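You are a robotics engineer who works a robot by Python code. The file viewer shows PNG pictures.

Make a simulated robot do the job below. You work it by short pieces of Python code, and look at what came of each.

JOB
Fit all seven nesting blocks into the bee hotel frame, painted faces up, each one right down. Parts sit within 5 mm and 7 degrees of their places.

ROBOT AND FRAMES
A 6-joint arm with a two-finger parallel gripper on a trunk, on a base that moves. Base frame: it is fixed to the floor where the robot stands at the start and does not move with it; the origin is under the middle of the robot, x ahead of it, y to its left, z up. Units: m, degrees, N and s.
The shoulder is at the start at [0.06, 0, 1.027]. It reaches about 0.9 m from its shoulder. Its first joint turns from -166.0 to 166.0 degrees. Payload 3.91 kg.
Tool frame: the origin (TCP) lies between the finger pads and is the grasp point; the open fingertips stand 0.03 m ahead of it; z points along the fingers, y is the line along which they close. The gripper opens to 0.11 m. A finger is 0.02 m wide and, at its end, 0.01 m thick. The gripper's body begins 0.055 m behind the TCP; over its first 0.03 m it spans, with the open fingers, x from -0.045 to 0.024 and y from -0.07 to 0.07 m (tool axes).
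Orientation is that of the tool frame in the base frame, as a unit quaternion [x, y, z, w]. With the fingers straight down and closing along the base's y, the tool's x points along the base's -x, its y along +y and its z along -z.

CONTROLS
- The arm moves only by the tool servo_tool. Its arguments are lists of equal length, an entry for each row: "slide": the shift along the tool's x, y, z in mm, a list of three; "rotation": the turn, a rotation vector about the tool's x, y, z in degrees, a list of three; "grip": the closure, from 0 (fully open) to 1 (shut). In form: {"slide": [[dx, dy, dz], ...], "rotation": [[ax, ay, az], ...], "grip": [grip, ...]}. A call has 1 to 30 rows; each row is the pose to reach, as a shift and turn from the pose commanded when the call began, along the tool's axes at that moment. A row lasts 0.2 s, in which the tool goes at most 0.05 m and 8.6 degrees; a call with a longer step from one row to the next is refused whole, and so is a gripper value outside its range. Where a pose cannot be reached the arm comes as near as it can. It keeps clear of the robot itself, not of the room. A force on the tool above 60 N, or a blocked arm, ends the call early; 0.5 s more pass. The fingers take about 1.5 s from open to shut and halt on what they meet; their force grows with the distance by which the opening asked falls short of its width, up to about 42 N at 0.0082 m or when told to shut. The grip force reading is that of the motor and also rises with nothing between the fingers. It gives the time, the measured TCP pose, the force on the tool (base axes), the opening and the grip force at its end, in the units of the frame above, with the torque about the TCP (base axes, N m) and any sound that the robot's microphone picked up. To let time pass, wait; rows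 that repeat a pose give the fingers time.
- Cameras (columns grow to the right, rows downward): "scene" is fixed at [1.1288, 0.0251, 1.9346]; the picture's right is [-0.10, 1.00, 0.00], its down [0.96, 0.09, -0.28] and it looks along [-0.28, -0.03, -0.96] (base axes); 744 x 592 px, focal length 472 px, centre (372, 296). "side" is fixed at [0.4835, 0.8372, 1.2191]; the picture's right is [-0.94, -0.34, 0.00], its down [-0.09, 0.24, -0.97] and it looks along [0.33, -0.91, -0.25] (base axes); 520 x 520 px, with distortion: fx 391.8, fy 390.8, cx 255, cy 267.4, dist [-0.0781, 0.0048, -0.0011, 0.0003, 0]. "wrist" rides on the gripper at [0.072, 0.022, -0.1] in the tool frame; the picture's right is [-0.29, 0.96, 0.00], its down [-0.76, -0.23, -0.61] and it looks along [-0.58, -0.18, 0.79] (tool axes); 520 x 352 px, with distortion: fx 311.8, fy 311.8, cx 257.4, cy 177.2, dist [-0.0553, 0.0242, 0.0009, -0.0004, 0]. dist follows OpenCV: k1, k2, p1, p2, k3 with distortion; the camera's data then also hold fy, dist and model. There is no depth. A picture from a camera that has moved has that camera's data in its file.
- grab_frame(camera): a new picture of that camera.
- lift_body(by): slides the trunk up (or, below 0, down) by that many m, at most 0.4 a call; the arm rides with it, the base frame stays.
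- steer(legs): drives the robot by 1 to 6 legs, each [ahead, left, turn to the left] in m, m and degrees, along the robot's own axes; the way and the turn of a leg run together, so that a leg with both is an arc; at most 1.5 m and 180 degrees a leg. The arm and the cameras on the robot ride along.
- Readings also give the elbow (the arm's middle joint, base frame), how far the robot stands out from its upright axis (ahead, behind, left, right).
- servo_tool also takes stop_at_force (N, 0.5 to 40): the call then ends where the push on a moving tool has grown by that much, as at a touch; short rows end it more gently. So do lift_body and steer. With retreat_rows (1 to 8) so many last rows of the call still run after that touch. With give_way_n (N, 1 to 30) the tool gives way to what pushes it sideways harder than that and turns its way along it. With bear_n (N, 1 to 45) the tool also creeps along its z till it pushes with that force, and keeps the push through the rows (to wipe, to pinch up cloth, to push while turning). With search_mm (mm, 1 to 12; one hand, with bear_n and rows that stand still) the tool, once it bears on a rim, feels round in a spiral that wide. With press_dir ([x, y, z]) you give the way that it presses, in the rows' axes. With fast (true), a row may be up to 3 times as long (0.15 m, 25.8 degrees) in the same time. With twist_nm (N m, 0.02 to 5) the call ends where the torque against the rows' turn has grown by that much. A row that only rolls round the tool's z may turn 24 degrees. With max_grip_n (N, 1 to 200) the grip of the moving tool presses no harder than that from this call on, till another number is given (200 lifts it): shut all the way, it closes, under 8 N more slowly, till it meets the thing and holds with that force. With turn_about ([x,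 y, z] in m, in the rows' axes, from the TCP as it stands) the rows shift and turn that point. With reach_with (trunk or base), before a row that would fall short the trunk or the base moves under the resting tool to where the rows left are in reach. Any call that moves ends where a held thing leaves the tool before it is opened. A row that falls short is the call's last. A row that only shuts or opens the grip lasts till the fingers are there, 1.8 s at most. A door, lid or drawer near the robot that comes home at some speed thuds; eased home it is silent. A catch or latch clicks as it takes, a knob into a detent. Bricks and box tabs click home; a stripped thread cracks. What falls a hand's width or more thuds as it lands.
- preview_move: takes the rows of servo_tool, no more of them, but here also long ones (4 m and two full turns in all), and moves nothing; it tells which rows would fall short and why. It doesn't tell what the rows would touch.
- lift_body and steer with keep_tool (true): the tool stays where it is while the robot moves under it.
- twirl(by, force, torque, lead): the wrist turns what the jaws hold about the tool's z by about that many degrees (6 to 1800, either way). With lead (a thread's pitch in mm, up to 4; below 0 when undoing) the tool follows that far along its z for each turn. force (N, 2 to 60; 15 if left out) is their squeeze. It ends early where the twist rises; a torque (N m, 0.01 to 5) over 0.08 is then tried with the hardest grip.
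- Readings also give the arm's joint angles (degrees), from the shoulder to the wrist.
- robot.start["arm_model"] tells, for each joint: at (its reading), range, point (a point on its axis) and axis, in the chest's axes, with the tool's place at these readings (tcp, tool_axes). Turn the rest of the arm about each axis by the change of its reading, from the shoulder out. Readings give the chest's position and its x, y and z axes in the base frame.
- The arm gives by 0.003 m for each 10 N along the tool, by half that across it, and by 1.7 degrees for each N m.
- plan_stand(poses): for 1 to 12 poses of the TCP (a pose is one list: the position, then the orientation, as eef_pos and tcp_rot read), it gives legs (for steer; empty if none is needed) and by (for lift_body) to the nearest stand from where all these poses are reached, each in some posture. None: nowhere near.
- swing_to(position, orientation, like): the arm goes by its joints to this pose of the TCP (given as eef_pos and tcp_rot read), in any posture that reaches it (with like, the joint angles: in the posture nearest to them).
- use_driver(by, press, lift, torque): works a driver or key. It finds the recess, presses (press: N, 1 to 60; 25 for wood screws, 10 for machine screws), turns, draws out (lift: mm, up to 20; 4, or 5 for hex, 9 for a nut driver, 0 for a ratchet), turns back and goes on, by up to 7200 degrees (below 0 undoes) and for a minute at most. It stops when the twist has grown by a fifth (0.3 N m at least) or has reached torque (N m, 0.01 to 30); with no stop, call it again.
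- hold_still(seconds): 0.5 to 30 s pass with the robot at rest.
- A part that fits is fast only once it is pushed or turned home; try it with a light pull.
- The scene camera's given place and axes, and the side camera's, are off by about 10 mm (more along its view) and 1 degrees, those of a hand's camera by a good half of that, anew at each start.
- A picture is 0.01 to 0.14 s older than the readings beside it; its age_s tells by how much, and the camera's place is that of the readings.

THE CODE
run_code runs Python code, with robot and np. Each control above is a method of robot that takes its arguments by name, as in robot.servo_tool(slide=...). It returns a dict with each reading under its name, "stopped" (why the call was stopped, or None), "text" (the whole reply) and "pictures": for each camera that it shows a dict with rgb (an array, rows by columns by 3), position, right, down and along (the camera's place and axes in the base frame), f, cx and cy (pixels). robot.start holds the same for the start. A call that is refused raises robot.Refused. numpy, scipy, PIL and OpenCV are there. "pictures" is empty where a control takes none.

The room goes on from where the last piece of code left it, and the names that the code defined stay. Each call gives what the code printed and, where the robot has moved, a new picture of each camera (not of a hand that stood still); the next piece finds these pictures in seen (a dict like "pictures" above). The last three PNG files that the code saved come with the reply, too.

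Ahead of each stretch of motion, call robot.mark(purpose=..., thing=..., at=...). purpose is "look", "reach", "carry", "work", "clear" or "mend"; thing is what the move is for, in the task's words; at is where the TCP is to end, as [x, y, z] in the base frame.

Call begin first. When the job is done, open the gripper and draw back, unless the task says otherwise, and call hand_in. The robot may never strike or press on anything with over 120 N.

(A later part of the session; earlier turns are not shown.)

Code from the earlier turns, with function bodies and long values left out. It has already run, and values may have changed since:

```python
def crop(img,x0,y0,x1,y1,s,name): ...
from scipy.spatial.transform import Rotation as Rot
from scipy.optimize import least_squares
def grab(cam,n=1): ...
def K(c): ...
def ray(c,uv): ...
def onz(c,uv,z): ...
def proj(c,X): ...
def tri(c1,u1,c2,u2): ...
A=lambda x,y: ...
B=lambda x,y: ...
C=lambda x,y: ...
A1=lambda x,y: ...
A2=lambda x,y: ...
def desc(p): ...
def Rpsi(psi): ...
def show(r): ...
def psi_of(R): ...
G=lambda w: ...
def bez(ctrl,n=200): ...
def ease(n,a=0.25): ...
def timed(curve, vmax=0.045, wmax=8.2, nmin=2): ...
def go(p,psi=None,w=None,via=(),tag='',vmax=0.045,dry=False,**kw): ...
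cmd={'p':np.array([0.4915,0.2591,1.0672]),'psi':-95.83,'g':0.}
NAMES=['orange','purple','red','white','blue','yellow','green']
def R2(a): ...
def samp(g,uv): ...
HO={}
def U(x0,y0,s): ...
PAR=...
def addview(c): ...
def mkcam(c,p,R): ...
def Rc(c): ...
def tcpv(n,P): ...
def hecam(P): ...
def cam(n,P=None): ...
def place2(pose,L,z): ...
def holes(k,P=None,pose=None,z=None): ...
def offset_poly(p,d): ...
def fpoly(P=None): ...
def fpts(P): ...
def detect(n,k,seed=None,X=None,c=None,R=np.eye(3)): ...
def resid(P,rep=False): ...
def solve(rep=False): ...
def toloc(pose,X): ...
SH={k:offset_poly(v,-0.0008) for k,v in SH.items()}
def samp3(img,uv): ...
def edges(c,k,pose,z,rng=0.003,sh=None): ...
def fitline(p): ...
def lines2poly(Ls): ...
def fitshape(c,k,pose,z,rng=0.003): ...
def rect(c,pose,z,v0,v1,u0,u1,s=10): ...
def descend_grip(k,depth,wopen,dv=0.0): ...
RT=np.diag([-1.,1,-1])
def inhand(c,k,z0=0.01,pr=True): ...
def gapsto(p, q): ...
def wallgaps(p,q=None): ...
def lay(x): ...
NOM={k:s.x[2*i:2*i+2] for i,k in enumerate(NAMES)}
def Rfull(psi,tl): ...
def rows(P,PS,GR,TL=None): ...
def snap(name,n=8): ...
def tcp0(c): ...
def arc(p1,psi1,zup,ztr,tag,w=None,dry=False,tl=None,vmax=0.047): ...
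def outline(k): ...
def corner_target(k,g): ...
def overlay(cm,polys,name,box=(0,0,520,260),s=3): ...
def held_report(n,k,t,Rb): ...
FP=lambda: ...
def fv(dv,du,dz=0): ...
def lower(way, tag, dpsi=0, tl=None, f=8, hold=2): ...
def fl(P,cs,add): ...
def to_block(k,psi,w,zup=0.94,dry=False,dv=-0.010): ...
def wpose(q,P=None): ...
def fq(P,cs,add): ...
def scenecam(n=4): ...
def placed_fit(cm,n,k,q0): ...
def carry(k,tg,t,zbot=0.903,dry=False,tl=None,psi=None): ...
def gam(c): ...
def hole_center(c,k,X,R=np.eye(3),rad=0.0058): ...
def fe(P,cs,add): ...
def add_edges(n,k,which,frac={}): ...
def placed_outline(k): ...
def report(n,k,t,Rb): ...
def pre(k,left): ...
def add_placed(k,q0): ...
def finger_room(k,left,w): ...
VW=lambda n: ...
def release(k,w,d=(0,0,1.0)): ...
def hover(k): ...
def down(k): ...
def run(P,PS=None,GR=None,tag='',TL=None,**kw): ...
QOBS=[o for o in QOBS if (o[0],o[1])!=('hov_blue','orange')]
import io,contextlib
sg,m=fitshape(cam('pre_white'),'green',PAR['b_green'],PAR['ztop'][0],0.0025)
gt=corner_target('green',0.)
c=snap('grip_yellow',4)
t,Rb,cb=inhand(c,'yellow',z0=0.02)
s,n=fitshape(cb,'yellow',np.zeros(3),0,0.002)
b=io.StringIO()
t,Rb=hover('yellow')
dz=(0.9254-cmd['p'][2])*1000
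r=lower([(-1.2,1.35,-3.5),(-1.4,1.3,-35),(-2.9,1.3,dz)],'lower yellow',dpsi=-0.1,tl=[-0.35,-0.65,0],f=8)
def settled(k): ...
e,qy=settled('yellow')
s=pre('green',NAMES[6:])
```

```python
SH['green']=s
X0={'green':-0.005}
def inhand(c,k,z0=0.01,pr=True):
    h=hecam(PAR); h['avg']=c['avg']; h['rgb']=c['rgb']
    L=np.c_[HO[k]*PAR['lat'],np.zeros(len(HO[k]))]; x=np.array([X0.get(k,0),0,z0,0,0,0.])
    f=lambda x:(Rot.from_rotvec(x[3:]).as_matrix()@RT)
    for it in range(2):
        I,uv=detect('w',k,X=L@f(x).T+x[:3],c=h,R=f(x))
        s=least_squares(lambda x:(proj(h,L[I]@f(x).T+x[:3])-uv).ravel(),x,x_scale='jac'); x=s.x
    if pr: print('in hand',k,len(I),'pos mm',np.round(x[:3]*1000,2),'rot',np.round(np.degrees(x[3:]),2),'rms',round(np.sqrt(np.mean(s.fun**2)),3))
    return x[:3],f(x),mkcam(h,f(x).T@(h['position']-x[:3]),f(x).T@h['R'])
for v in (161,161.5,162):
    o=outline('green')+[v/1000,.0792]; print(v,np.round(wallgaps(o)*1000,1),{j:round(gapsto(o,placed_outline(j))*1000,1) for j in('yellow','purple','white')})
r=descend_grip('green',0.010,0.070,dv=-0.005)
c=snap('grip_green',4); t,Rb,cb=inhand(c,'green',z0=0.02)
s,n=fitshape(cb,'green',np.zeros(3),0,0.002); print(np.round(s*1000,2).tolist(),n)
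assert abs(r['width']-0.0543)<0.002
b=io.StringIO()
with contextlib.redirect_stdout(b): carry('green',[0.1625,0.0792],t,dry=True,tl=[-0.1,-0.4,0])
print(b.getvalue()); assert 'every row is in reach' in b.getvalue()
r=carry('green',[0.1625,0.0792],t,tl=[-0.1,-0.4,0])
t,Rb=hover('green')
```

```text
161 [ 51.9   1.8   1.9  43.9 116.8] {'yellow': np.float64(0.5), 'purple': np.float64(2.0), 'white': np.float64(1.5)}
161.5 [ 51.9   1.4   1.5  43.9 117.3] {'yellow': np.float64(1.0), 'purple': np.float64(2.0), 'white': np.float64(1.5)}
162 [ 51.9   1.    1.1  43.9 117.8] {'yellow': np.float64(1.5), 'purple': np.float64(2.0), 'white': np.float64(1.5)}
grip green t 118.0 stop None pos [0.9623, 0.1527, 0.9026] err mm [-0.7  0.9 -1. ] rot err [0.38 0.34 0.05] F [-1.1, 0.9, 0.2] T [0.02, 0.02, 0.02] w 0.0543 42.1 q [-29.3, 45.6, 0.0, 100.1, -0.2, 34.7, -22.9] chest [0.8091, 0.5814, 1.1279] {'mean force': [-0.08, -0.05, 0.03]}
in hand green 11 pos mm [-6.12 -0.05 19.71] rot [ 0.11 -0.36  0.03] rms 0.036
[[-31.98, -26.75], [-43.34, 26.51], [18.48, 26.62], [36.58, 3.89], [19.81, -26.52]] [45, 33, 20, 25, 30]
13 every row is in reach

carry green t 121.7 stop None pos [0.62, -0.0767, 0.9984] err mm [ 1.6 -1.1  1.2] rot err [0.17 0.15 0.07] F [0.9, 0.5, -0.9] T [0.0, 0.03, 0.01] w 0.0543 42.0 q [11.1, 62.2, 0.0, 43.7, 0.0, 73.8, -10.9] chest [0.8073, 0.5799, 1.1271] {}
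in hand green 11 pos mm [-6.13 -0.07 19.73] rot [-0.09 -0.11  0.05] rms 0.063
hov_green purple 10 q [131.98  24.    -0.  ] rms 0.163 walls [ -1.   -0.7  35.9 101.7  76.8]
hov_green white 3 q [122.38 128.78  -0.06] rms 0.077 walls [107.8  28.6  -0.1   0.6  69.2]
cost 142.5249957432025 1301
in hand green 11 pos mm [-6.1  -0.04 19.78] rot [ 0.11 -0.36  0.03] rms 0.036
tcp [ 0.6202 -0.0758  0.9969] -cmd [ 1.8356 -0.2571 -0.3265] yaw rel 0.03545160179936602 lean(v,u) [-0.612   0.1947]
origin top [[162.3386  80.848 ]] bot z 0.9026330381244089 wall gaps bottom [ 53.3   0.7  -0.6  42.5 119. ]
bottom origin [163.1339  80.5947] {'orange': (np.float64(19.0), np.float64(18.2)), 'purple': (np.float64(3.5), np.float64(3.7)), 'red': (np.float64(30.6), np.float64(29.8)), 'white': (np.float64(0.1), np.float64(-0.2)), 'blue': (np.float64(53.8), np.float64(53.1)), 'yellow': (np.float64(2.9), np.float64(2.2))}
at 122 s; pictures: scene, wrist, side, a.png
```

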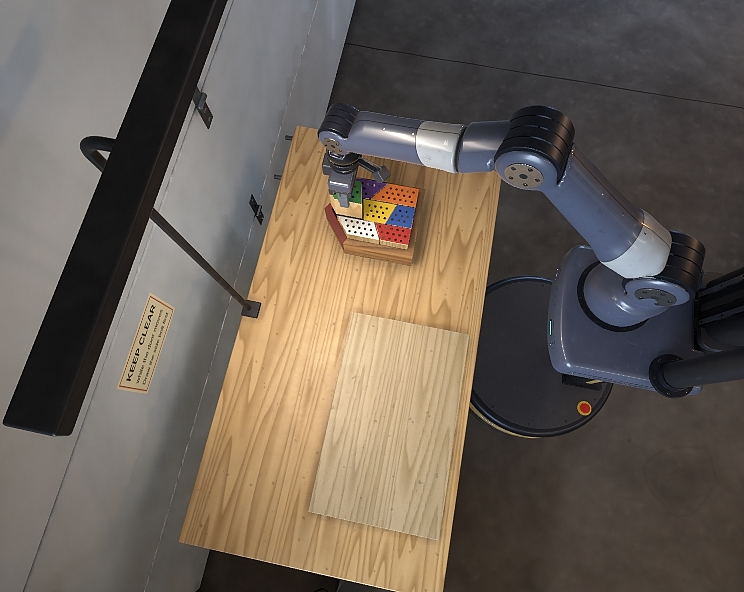

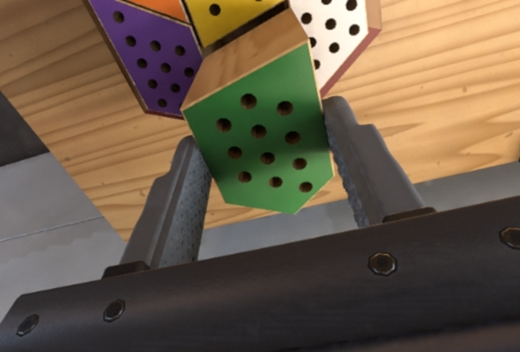

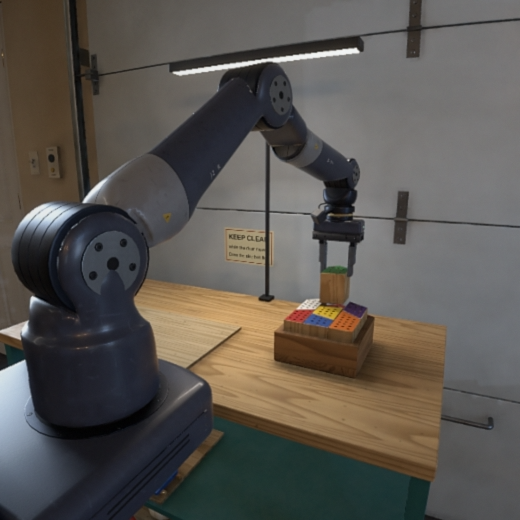

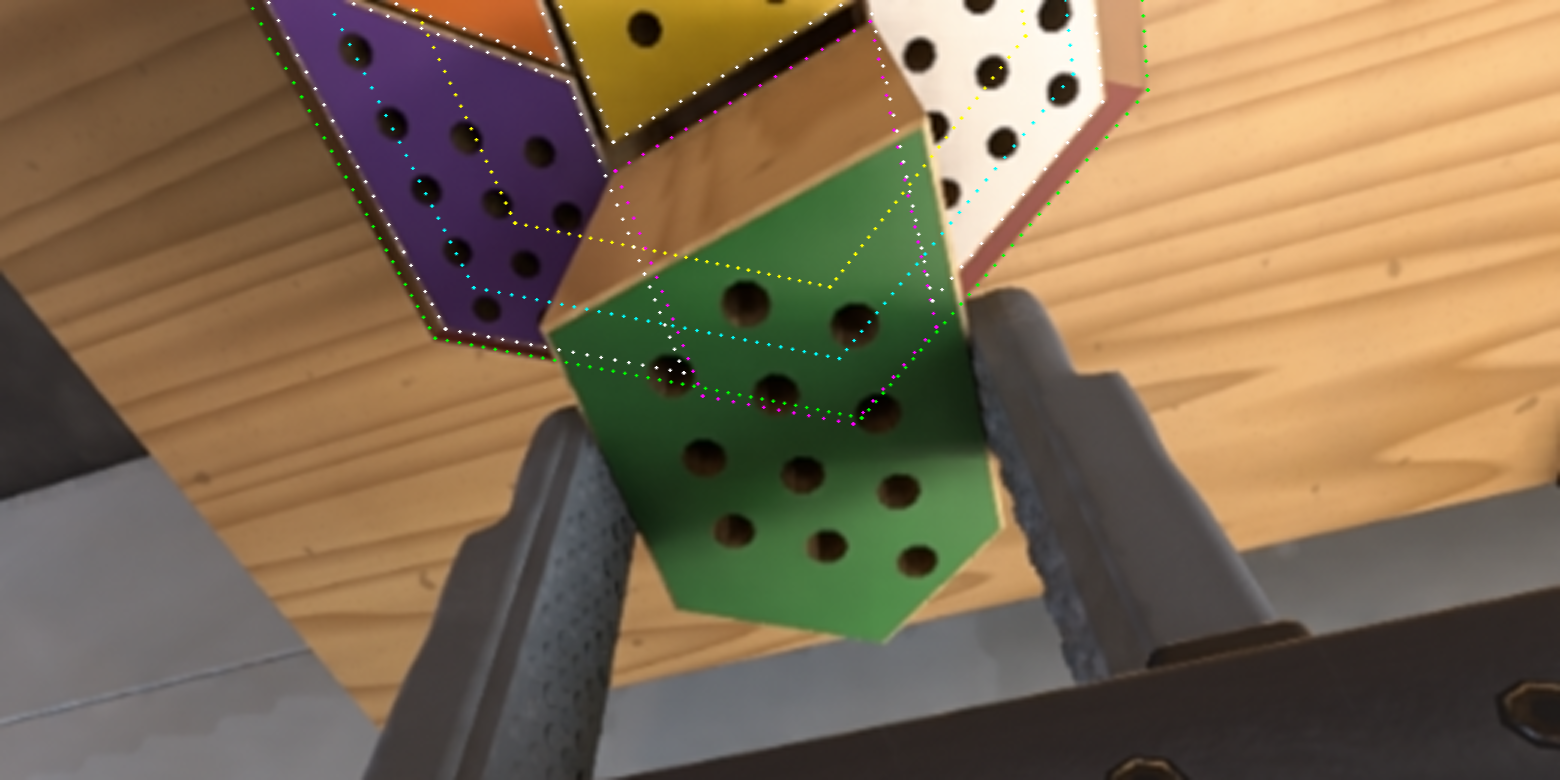

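```python
dz=(0.9258-cmd['p'][2])*1000
r=lower([(0,-1.6,-3.2),(0,-1.6,-13),(-0.5,-1.6,-27.5),(-0.5,-1.6,dz)],'lower green',tl=[-0.25,0.1,0],f=8)
down('green')
```

```text
lower green t 125.3 stop None pos [0.6165, -0.0751, 0.9255] err mm [-0.3 -0.2 -0.3] rot err [ 0.26  0.4  -0.09] F [0.7, -1.3, 0.1] T [-0.02, -0.03, -0.06] w 0.0543 41.9 q [11.4, 68.0, 0.0, 45.0, -0.2, 67.1, -11.1] chest [0.8073, 0.5798, 1.1271] {'mean force': [-0.11, -0.39, -0.74]}
in hand green 11 pos mm [-6.16 -0.07 19.88] rot [-0.07 -0.19  0.06] rms 0.074
top z 0.9056187164233274
down_green purple 11 q [132.07  24.39  -0.1 ] rms 0.143 walls [ -0.7  -0.5  35.7 101.4  76.9]
down_green white 6 q [122.51 128.76  -0.12] rms 0.036 walls [107.7  28.5  -0.2   0.6  69.4]
cost 152.31829832042618 1341
in hand green 11 pos mm [-6.1  -0.05 19.76] rot [ 0.11 -0.38  0.03] rms 0.036
tcp [ 0.6173 -0.0743  0.9253] -cmd [ 0.5005  0.6612 -0.4533] yaw rel -0.046236228623484976 lean(v,u) [-0.1186  0.2956]
origin top [[160.8366  77.8229]] bot z 0.8310580586125214 wall gaps bottom [ 50.2   1.1   3.1  45.7 116.8]
bottom origin [160.9915  77.4385] {'orange': (np.float64(16.2), np.float64(16.1)), 'purple': (np.float64(0.3), np.float64(0.7)), 'red': (np.float64(27.8), np.float64(27.8)), 'white': (np.float64(3.3), np.float64(2.9)), 'blue': (np.float64(51.1), np.float64(51.0)), 'yellow': (np.float64(0.1), np.float64(0.0))}
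top z 0.9055569072689122 others [0.8947]
at 125 s; pictures: scene, wrist, side
```

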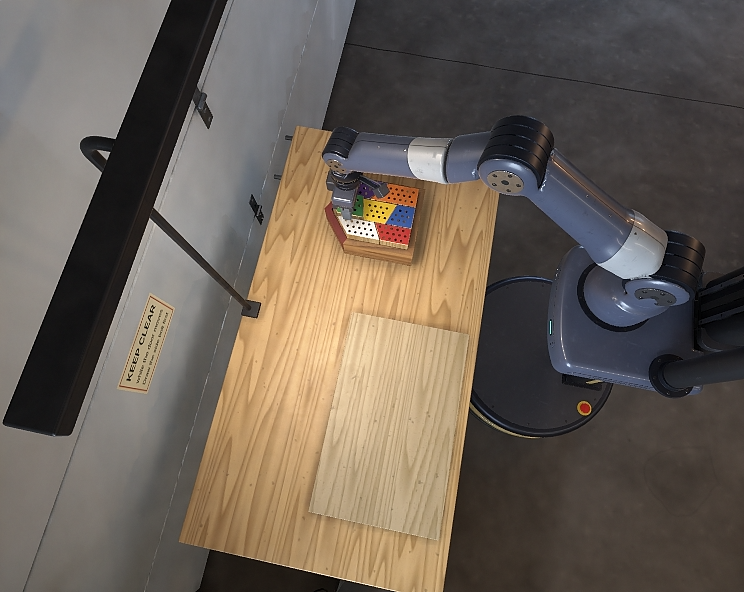

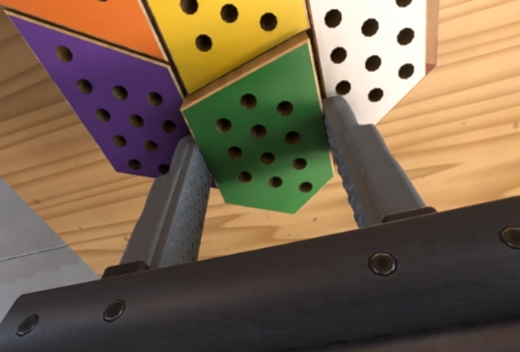

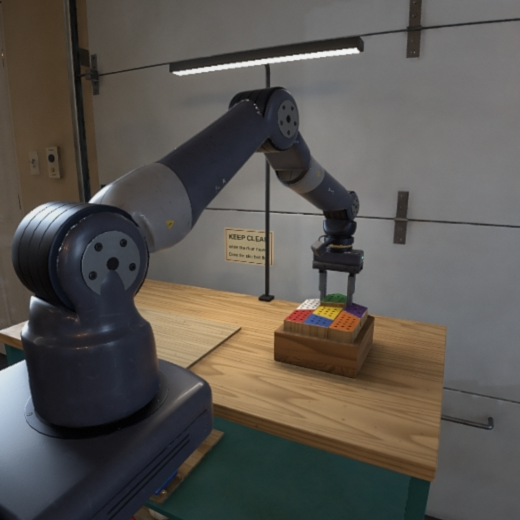

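```python
release('green',0.068,(0,0,0))
X0['green']=-0.006
e,qg=settled('green'); assert abs(e)<0.0015
pe=np.array([0.655,0.10,1.08])
robot.mark(purpose='clear',thing='bee hotel frame',at=[float(a) for a in pe])
c_=bez([cmd['p'],cmd['p']+[0,0,0.12],pe]); T=timed(np.c_[c_,np.full(len(c_),cmd['psi'])])
r=run(T[:,:3],GR=[cmd['g']]+[0.]*(len(T)-1),tag='clear')
c=snap('final'); addview(c)
add_placed('green',[*qg,0])
for j in NAMES:
    o=placed_fit(cam('final'),'final',j,PAR['q_'+j])
    if o: QOBS.append(('final',j,o[1],o[2]))
solve()
sc=scenecam(); wc=cam('final')
for j in NAMES:
    X=holes(j,PAR,wpose(PAR['q_'+j]),PAR['zs'][0]); I1,u1=detect('scene',j,X=X,c=sc); I2,u2=detect('final',j,X=X,c=wc)
    s=least_squares(lambda x:np.r_[(proj(sc,holes(j,PAR,wpose(x[:3]),x[3])[I1])-u1).ravel(),(proj(wc,holes(j,PAR,wpose(x[:3]),x[3])[I2])-u2).ravel()],np.r_[PAR['q_'+j],0.895],x_scale='jac')
    print(j,len(I1),len(I2),'top z',round(s.x[3],4),'yaw',round(s.x[2],2),'off centred layout mm',round(np.linalg.norm(s.x[:2]-NOM[j])*1000,1))
print('floor+block',PAR['fz'][1]+PAR['ztop'][0]-PAR['zb'][0])
crop(c['rgb'],0,0,520,300,3,'a.png'); overlay(sc,FP()[:1],'b.png',(315,165,435,275),8); crop(grab('side',3)['rgb'],265,285,385,385,8,'c.png')
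```

```text
release green t 125.9 stop None pos [0.6164, -0.0751, 0.9257] err mm [-0.4 -0.2 -0.1] rot err [ 0.26  0.4  -0.09] F [-0.6, 0.1, 0.6] T [0.01, -0.04, 0.02] w 0.0685 0.0 q [11.4, 68.1, 0.0, 44.9, -0.2, 67.2, -11.1] chest [0.8073, 0.5799, 1.1271] {'mean force': [-0.23, 0.0, -0.18]}
in hand green 11 pos mm [-6.67  0.19 31.01] rot [-0.24 -0.02  0.03] rms 0.07
tcp [ 0.6173 -0.0743  0.9253] -cmd [ 0.5005  0.6612 -0.4533] yaw rel -0.05093700140626822 lean(v,u) [ 0.2365 -0.0518]
origin top [[161.3594  78.0203]] bot z 0.8198042170332824 wall gaps bottom [ 50.8   1.3   2.7  45.1 116.9]
bottom origin [161.0526  78.0878] {'orange': (np.float64(16.4), np.float64(16.7)), 'purple': (np.float64(1.0), np.float64(0.9)), 'red': (np.float64(28.0), np.float64(28.3)), 'white': (np.float64(2.7), np.float64(2.8)), 'blue': (np.float64(51.3), np.float64(51.6)), 'yellow': (np.float64(0.3), np.float64(0.6))}
top z [0.8944 0.8945 0.8942 0.8942 0.8942] others [0.8947]
clear t 128.4 stop None pos [0.6552, 0.0994, 1.0808] err mm [ 0.2 -0.6  0.8] rot err [ 0.26  0.4  -0.09] F [0.1, -0.6, 0.6] T [0.0, -0.02, 0.03] w 0.1099 0.0 q [13.3, 30.0, 0.0, 85.5, -0.3, 64.8, -13.0] chest [0.8085, 0.5821, 1.1267] {}
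scene orange 16 q [46.77 25.14  0.05] rms 0.05 walls [ -0.   62.   90.3 100.2   0.2]
scene purple 13 q [131.43  24.57  -0.32] rms 0.102 walls [ -0.6   0.1  36.2 101.1  76.1]
scene red 13 q [ 39.04 129.33  -0.26] rms 0.11 walls [108.2 111.   63.5  -0.1   0.6]
scene white 15 q [121.72 129.05   0.01] rms 0.057 walls [108.1  29.4   0.3   0.4  68.5]
scene blue 8 q [27.49 79.1   0.05] rms 0.116 walls [ 51.5 121.5  92.5  44.    0.5]
scene yellow 11 q [88.21 79.63  0.12] rms 0.064 walls [51.9 49.  51.8 43.4 45. ]
scene green 11 q [161.08  77.87   0.08] rms 0.06 walls [ 50.5   1.2   2.7  45.3 116.9]
final orange 16 q [47.44 24.84 -0.06] rms 0.033 walls [ -0.2  61.2  90.  100.4   0.9]
final purple 10 q [131.93  24.36   0.07] rms 0.034 walls [ -0.7  -0.4  35.8 101.3  76.8]
final red 14 q [ 39.68 128.95  -0.13] rms 0.058 walls [107.9 110.3  63.3   0.4   1.3]
final white 15 q [122.45 128.73   0.03] rms 0.042 walls [107.8  28.6  -0.1   0.7  69.2]
final blue 8 q [28.11 78.95 -0.1 ] rms 0.037 walls [ 51.3 120.9  92.1  44.1   1. ]
final yellow 11 q [88.81 79.33 -0.01] rms 0.032 walls [51.7 48.4 51.5 43.6 45.6]
final green 10 q [161.74  77.41  -0.01] rms 0.03 walls [ 50.1   0.4   2.5  45.8 117.6]
cost 169.51898071646502 1537
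orange 16 16 top z 0.8949 yaw 0.05 off centred layout mm 3.4
purple 13 10 top z 0.8948 yaw -0.04 off centred layout mm 3.4
red 13 14 top z 0.8945 yaw -0.05 off centred layout mm 3.5
white 15 15 top z 0.8948 yaw 0.11 off centred layout mm 3.3
blue 8 8 top z 0.8947 yaw 0.01 off centred layout mm 2.5
yellow 11 11 top z 0.8947 yaw 0.1 off centred layout mm 1.0
green 11 10 top z 0.8948 yaw 0.09 off centred layout mm 1.7
floor+block 0.8948775803001001
at 128 s; pictures: scene, wrist, side, a.png, b.png, c.png
```

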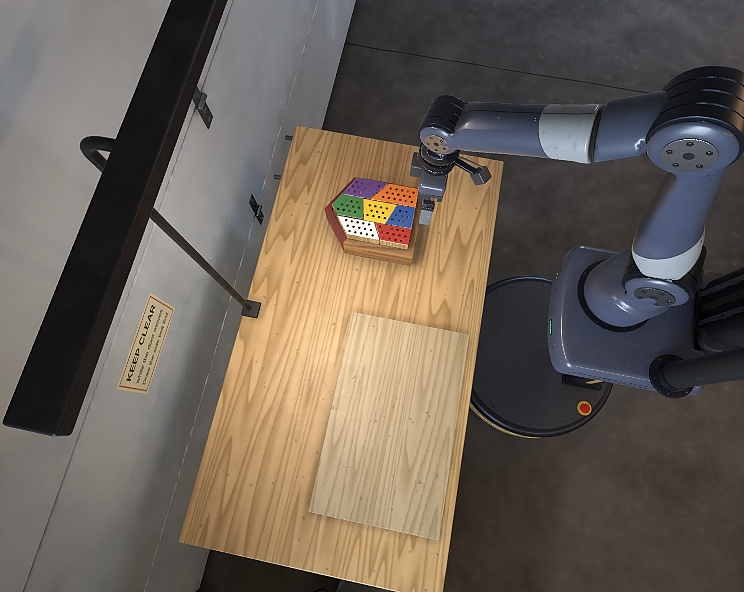

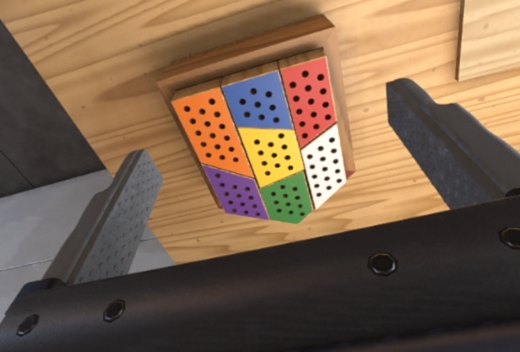

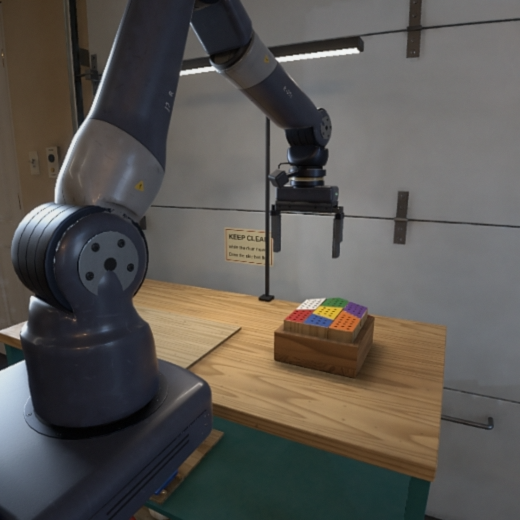

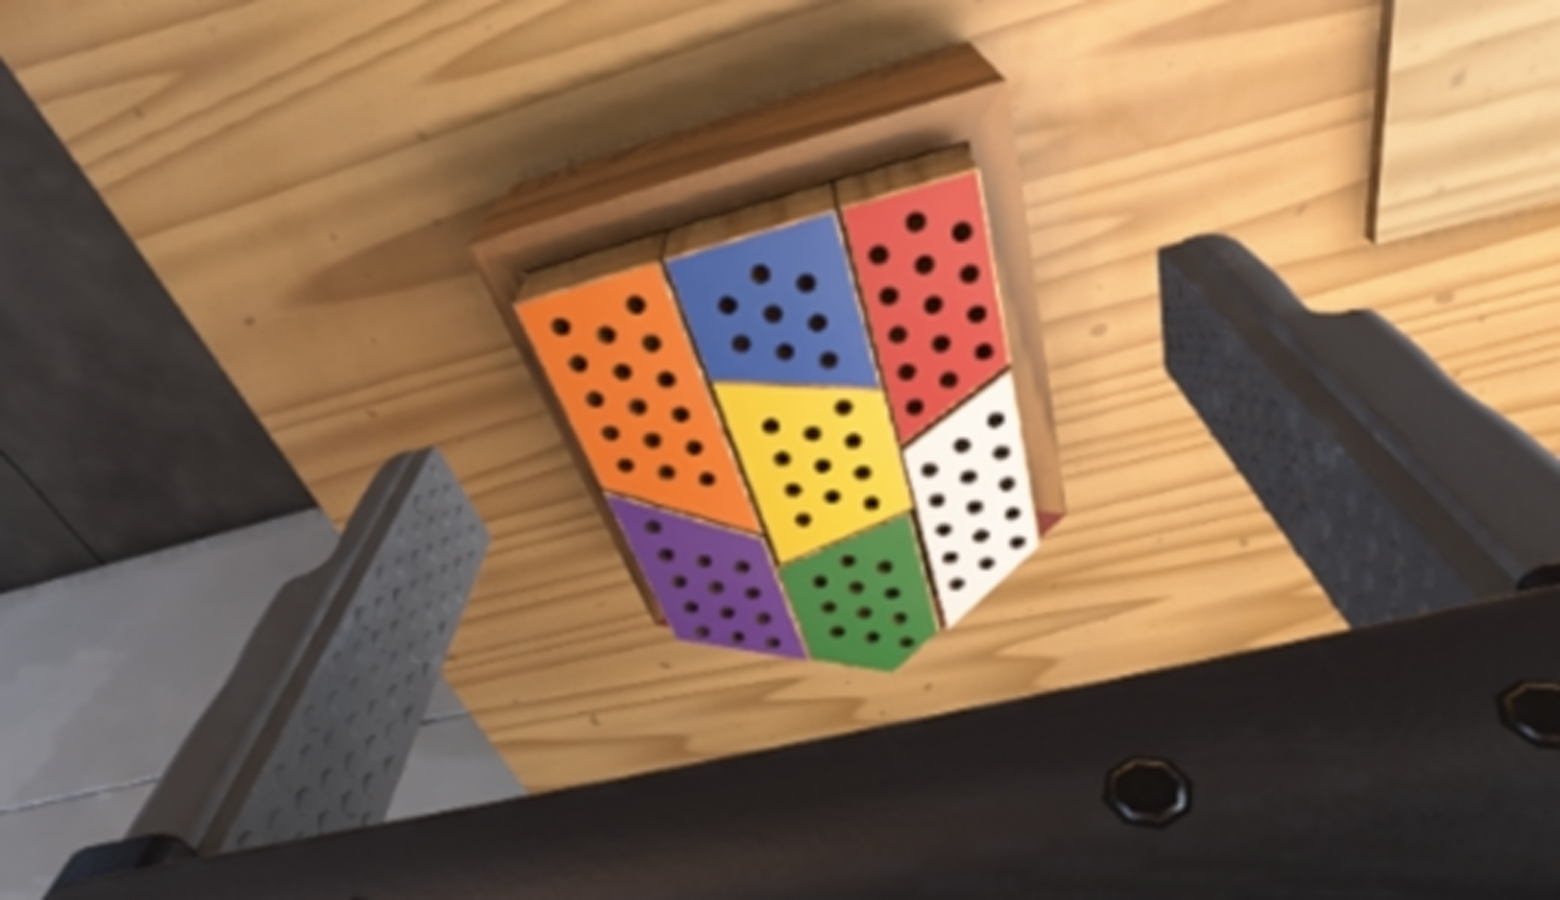

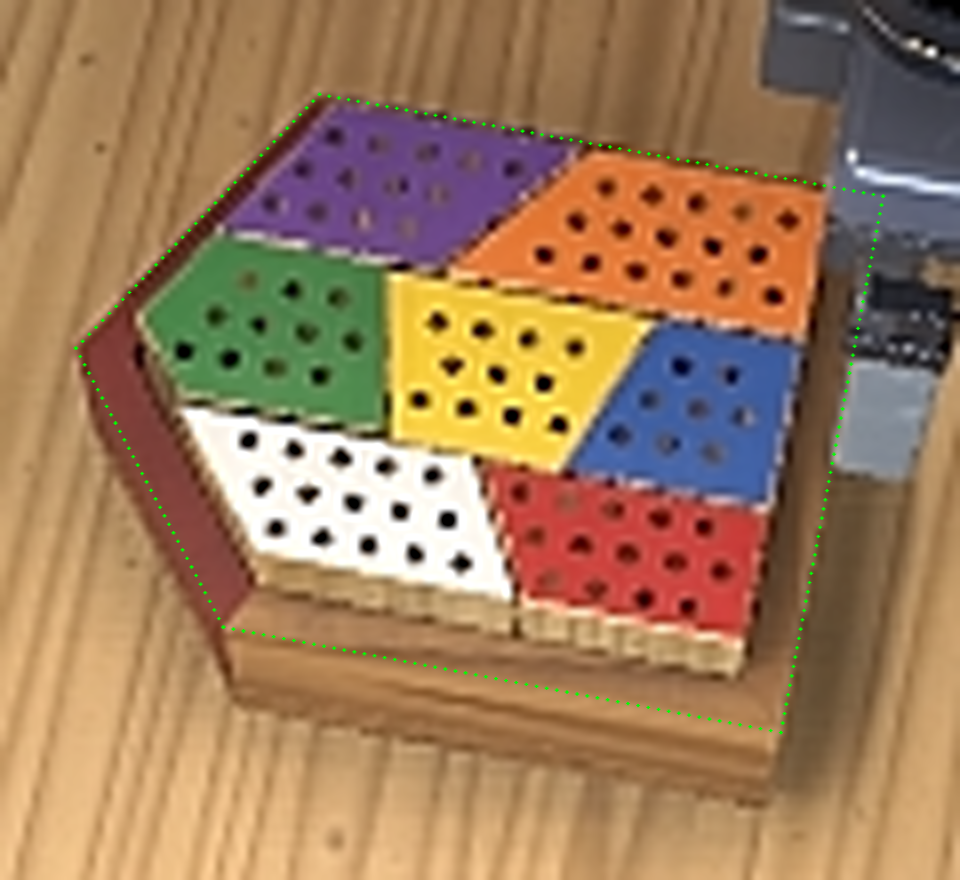

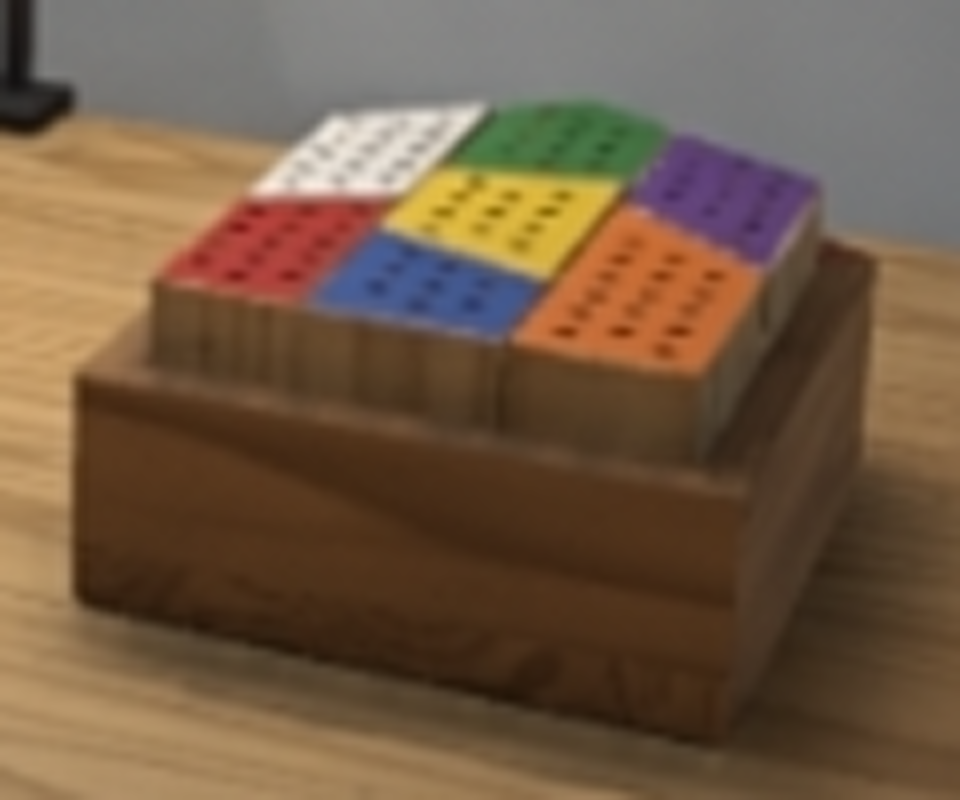

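Request:
hand_in()

```text
Handed in.
```

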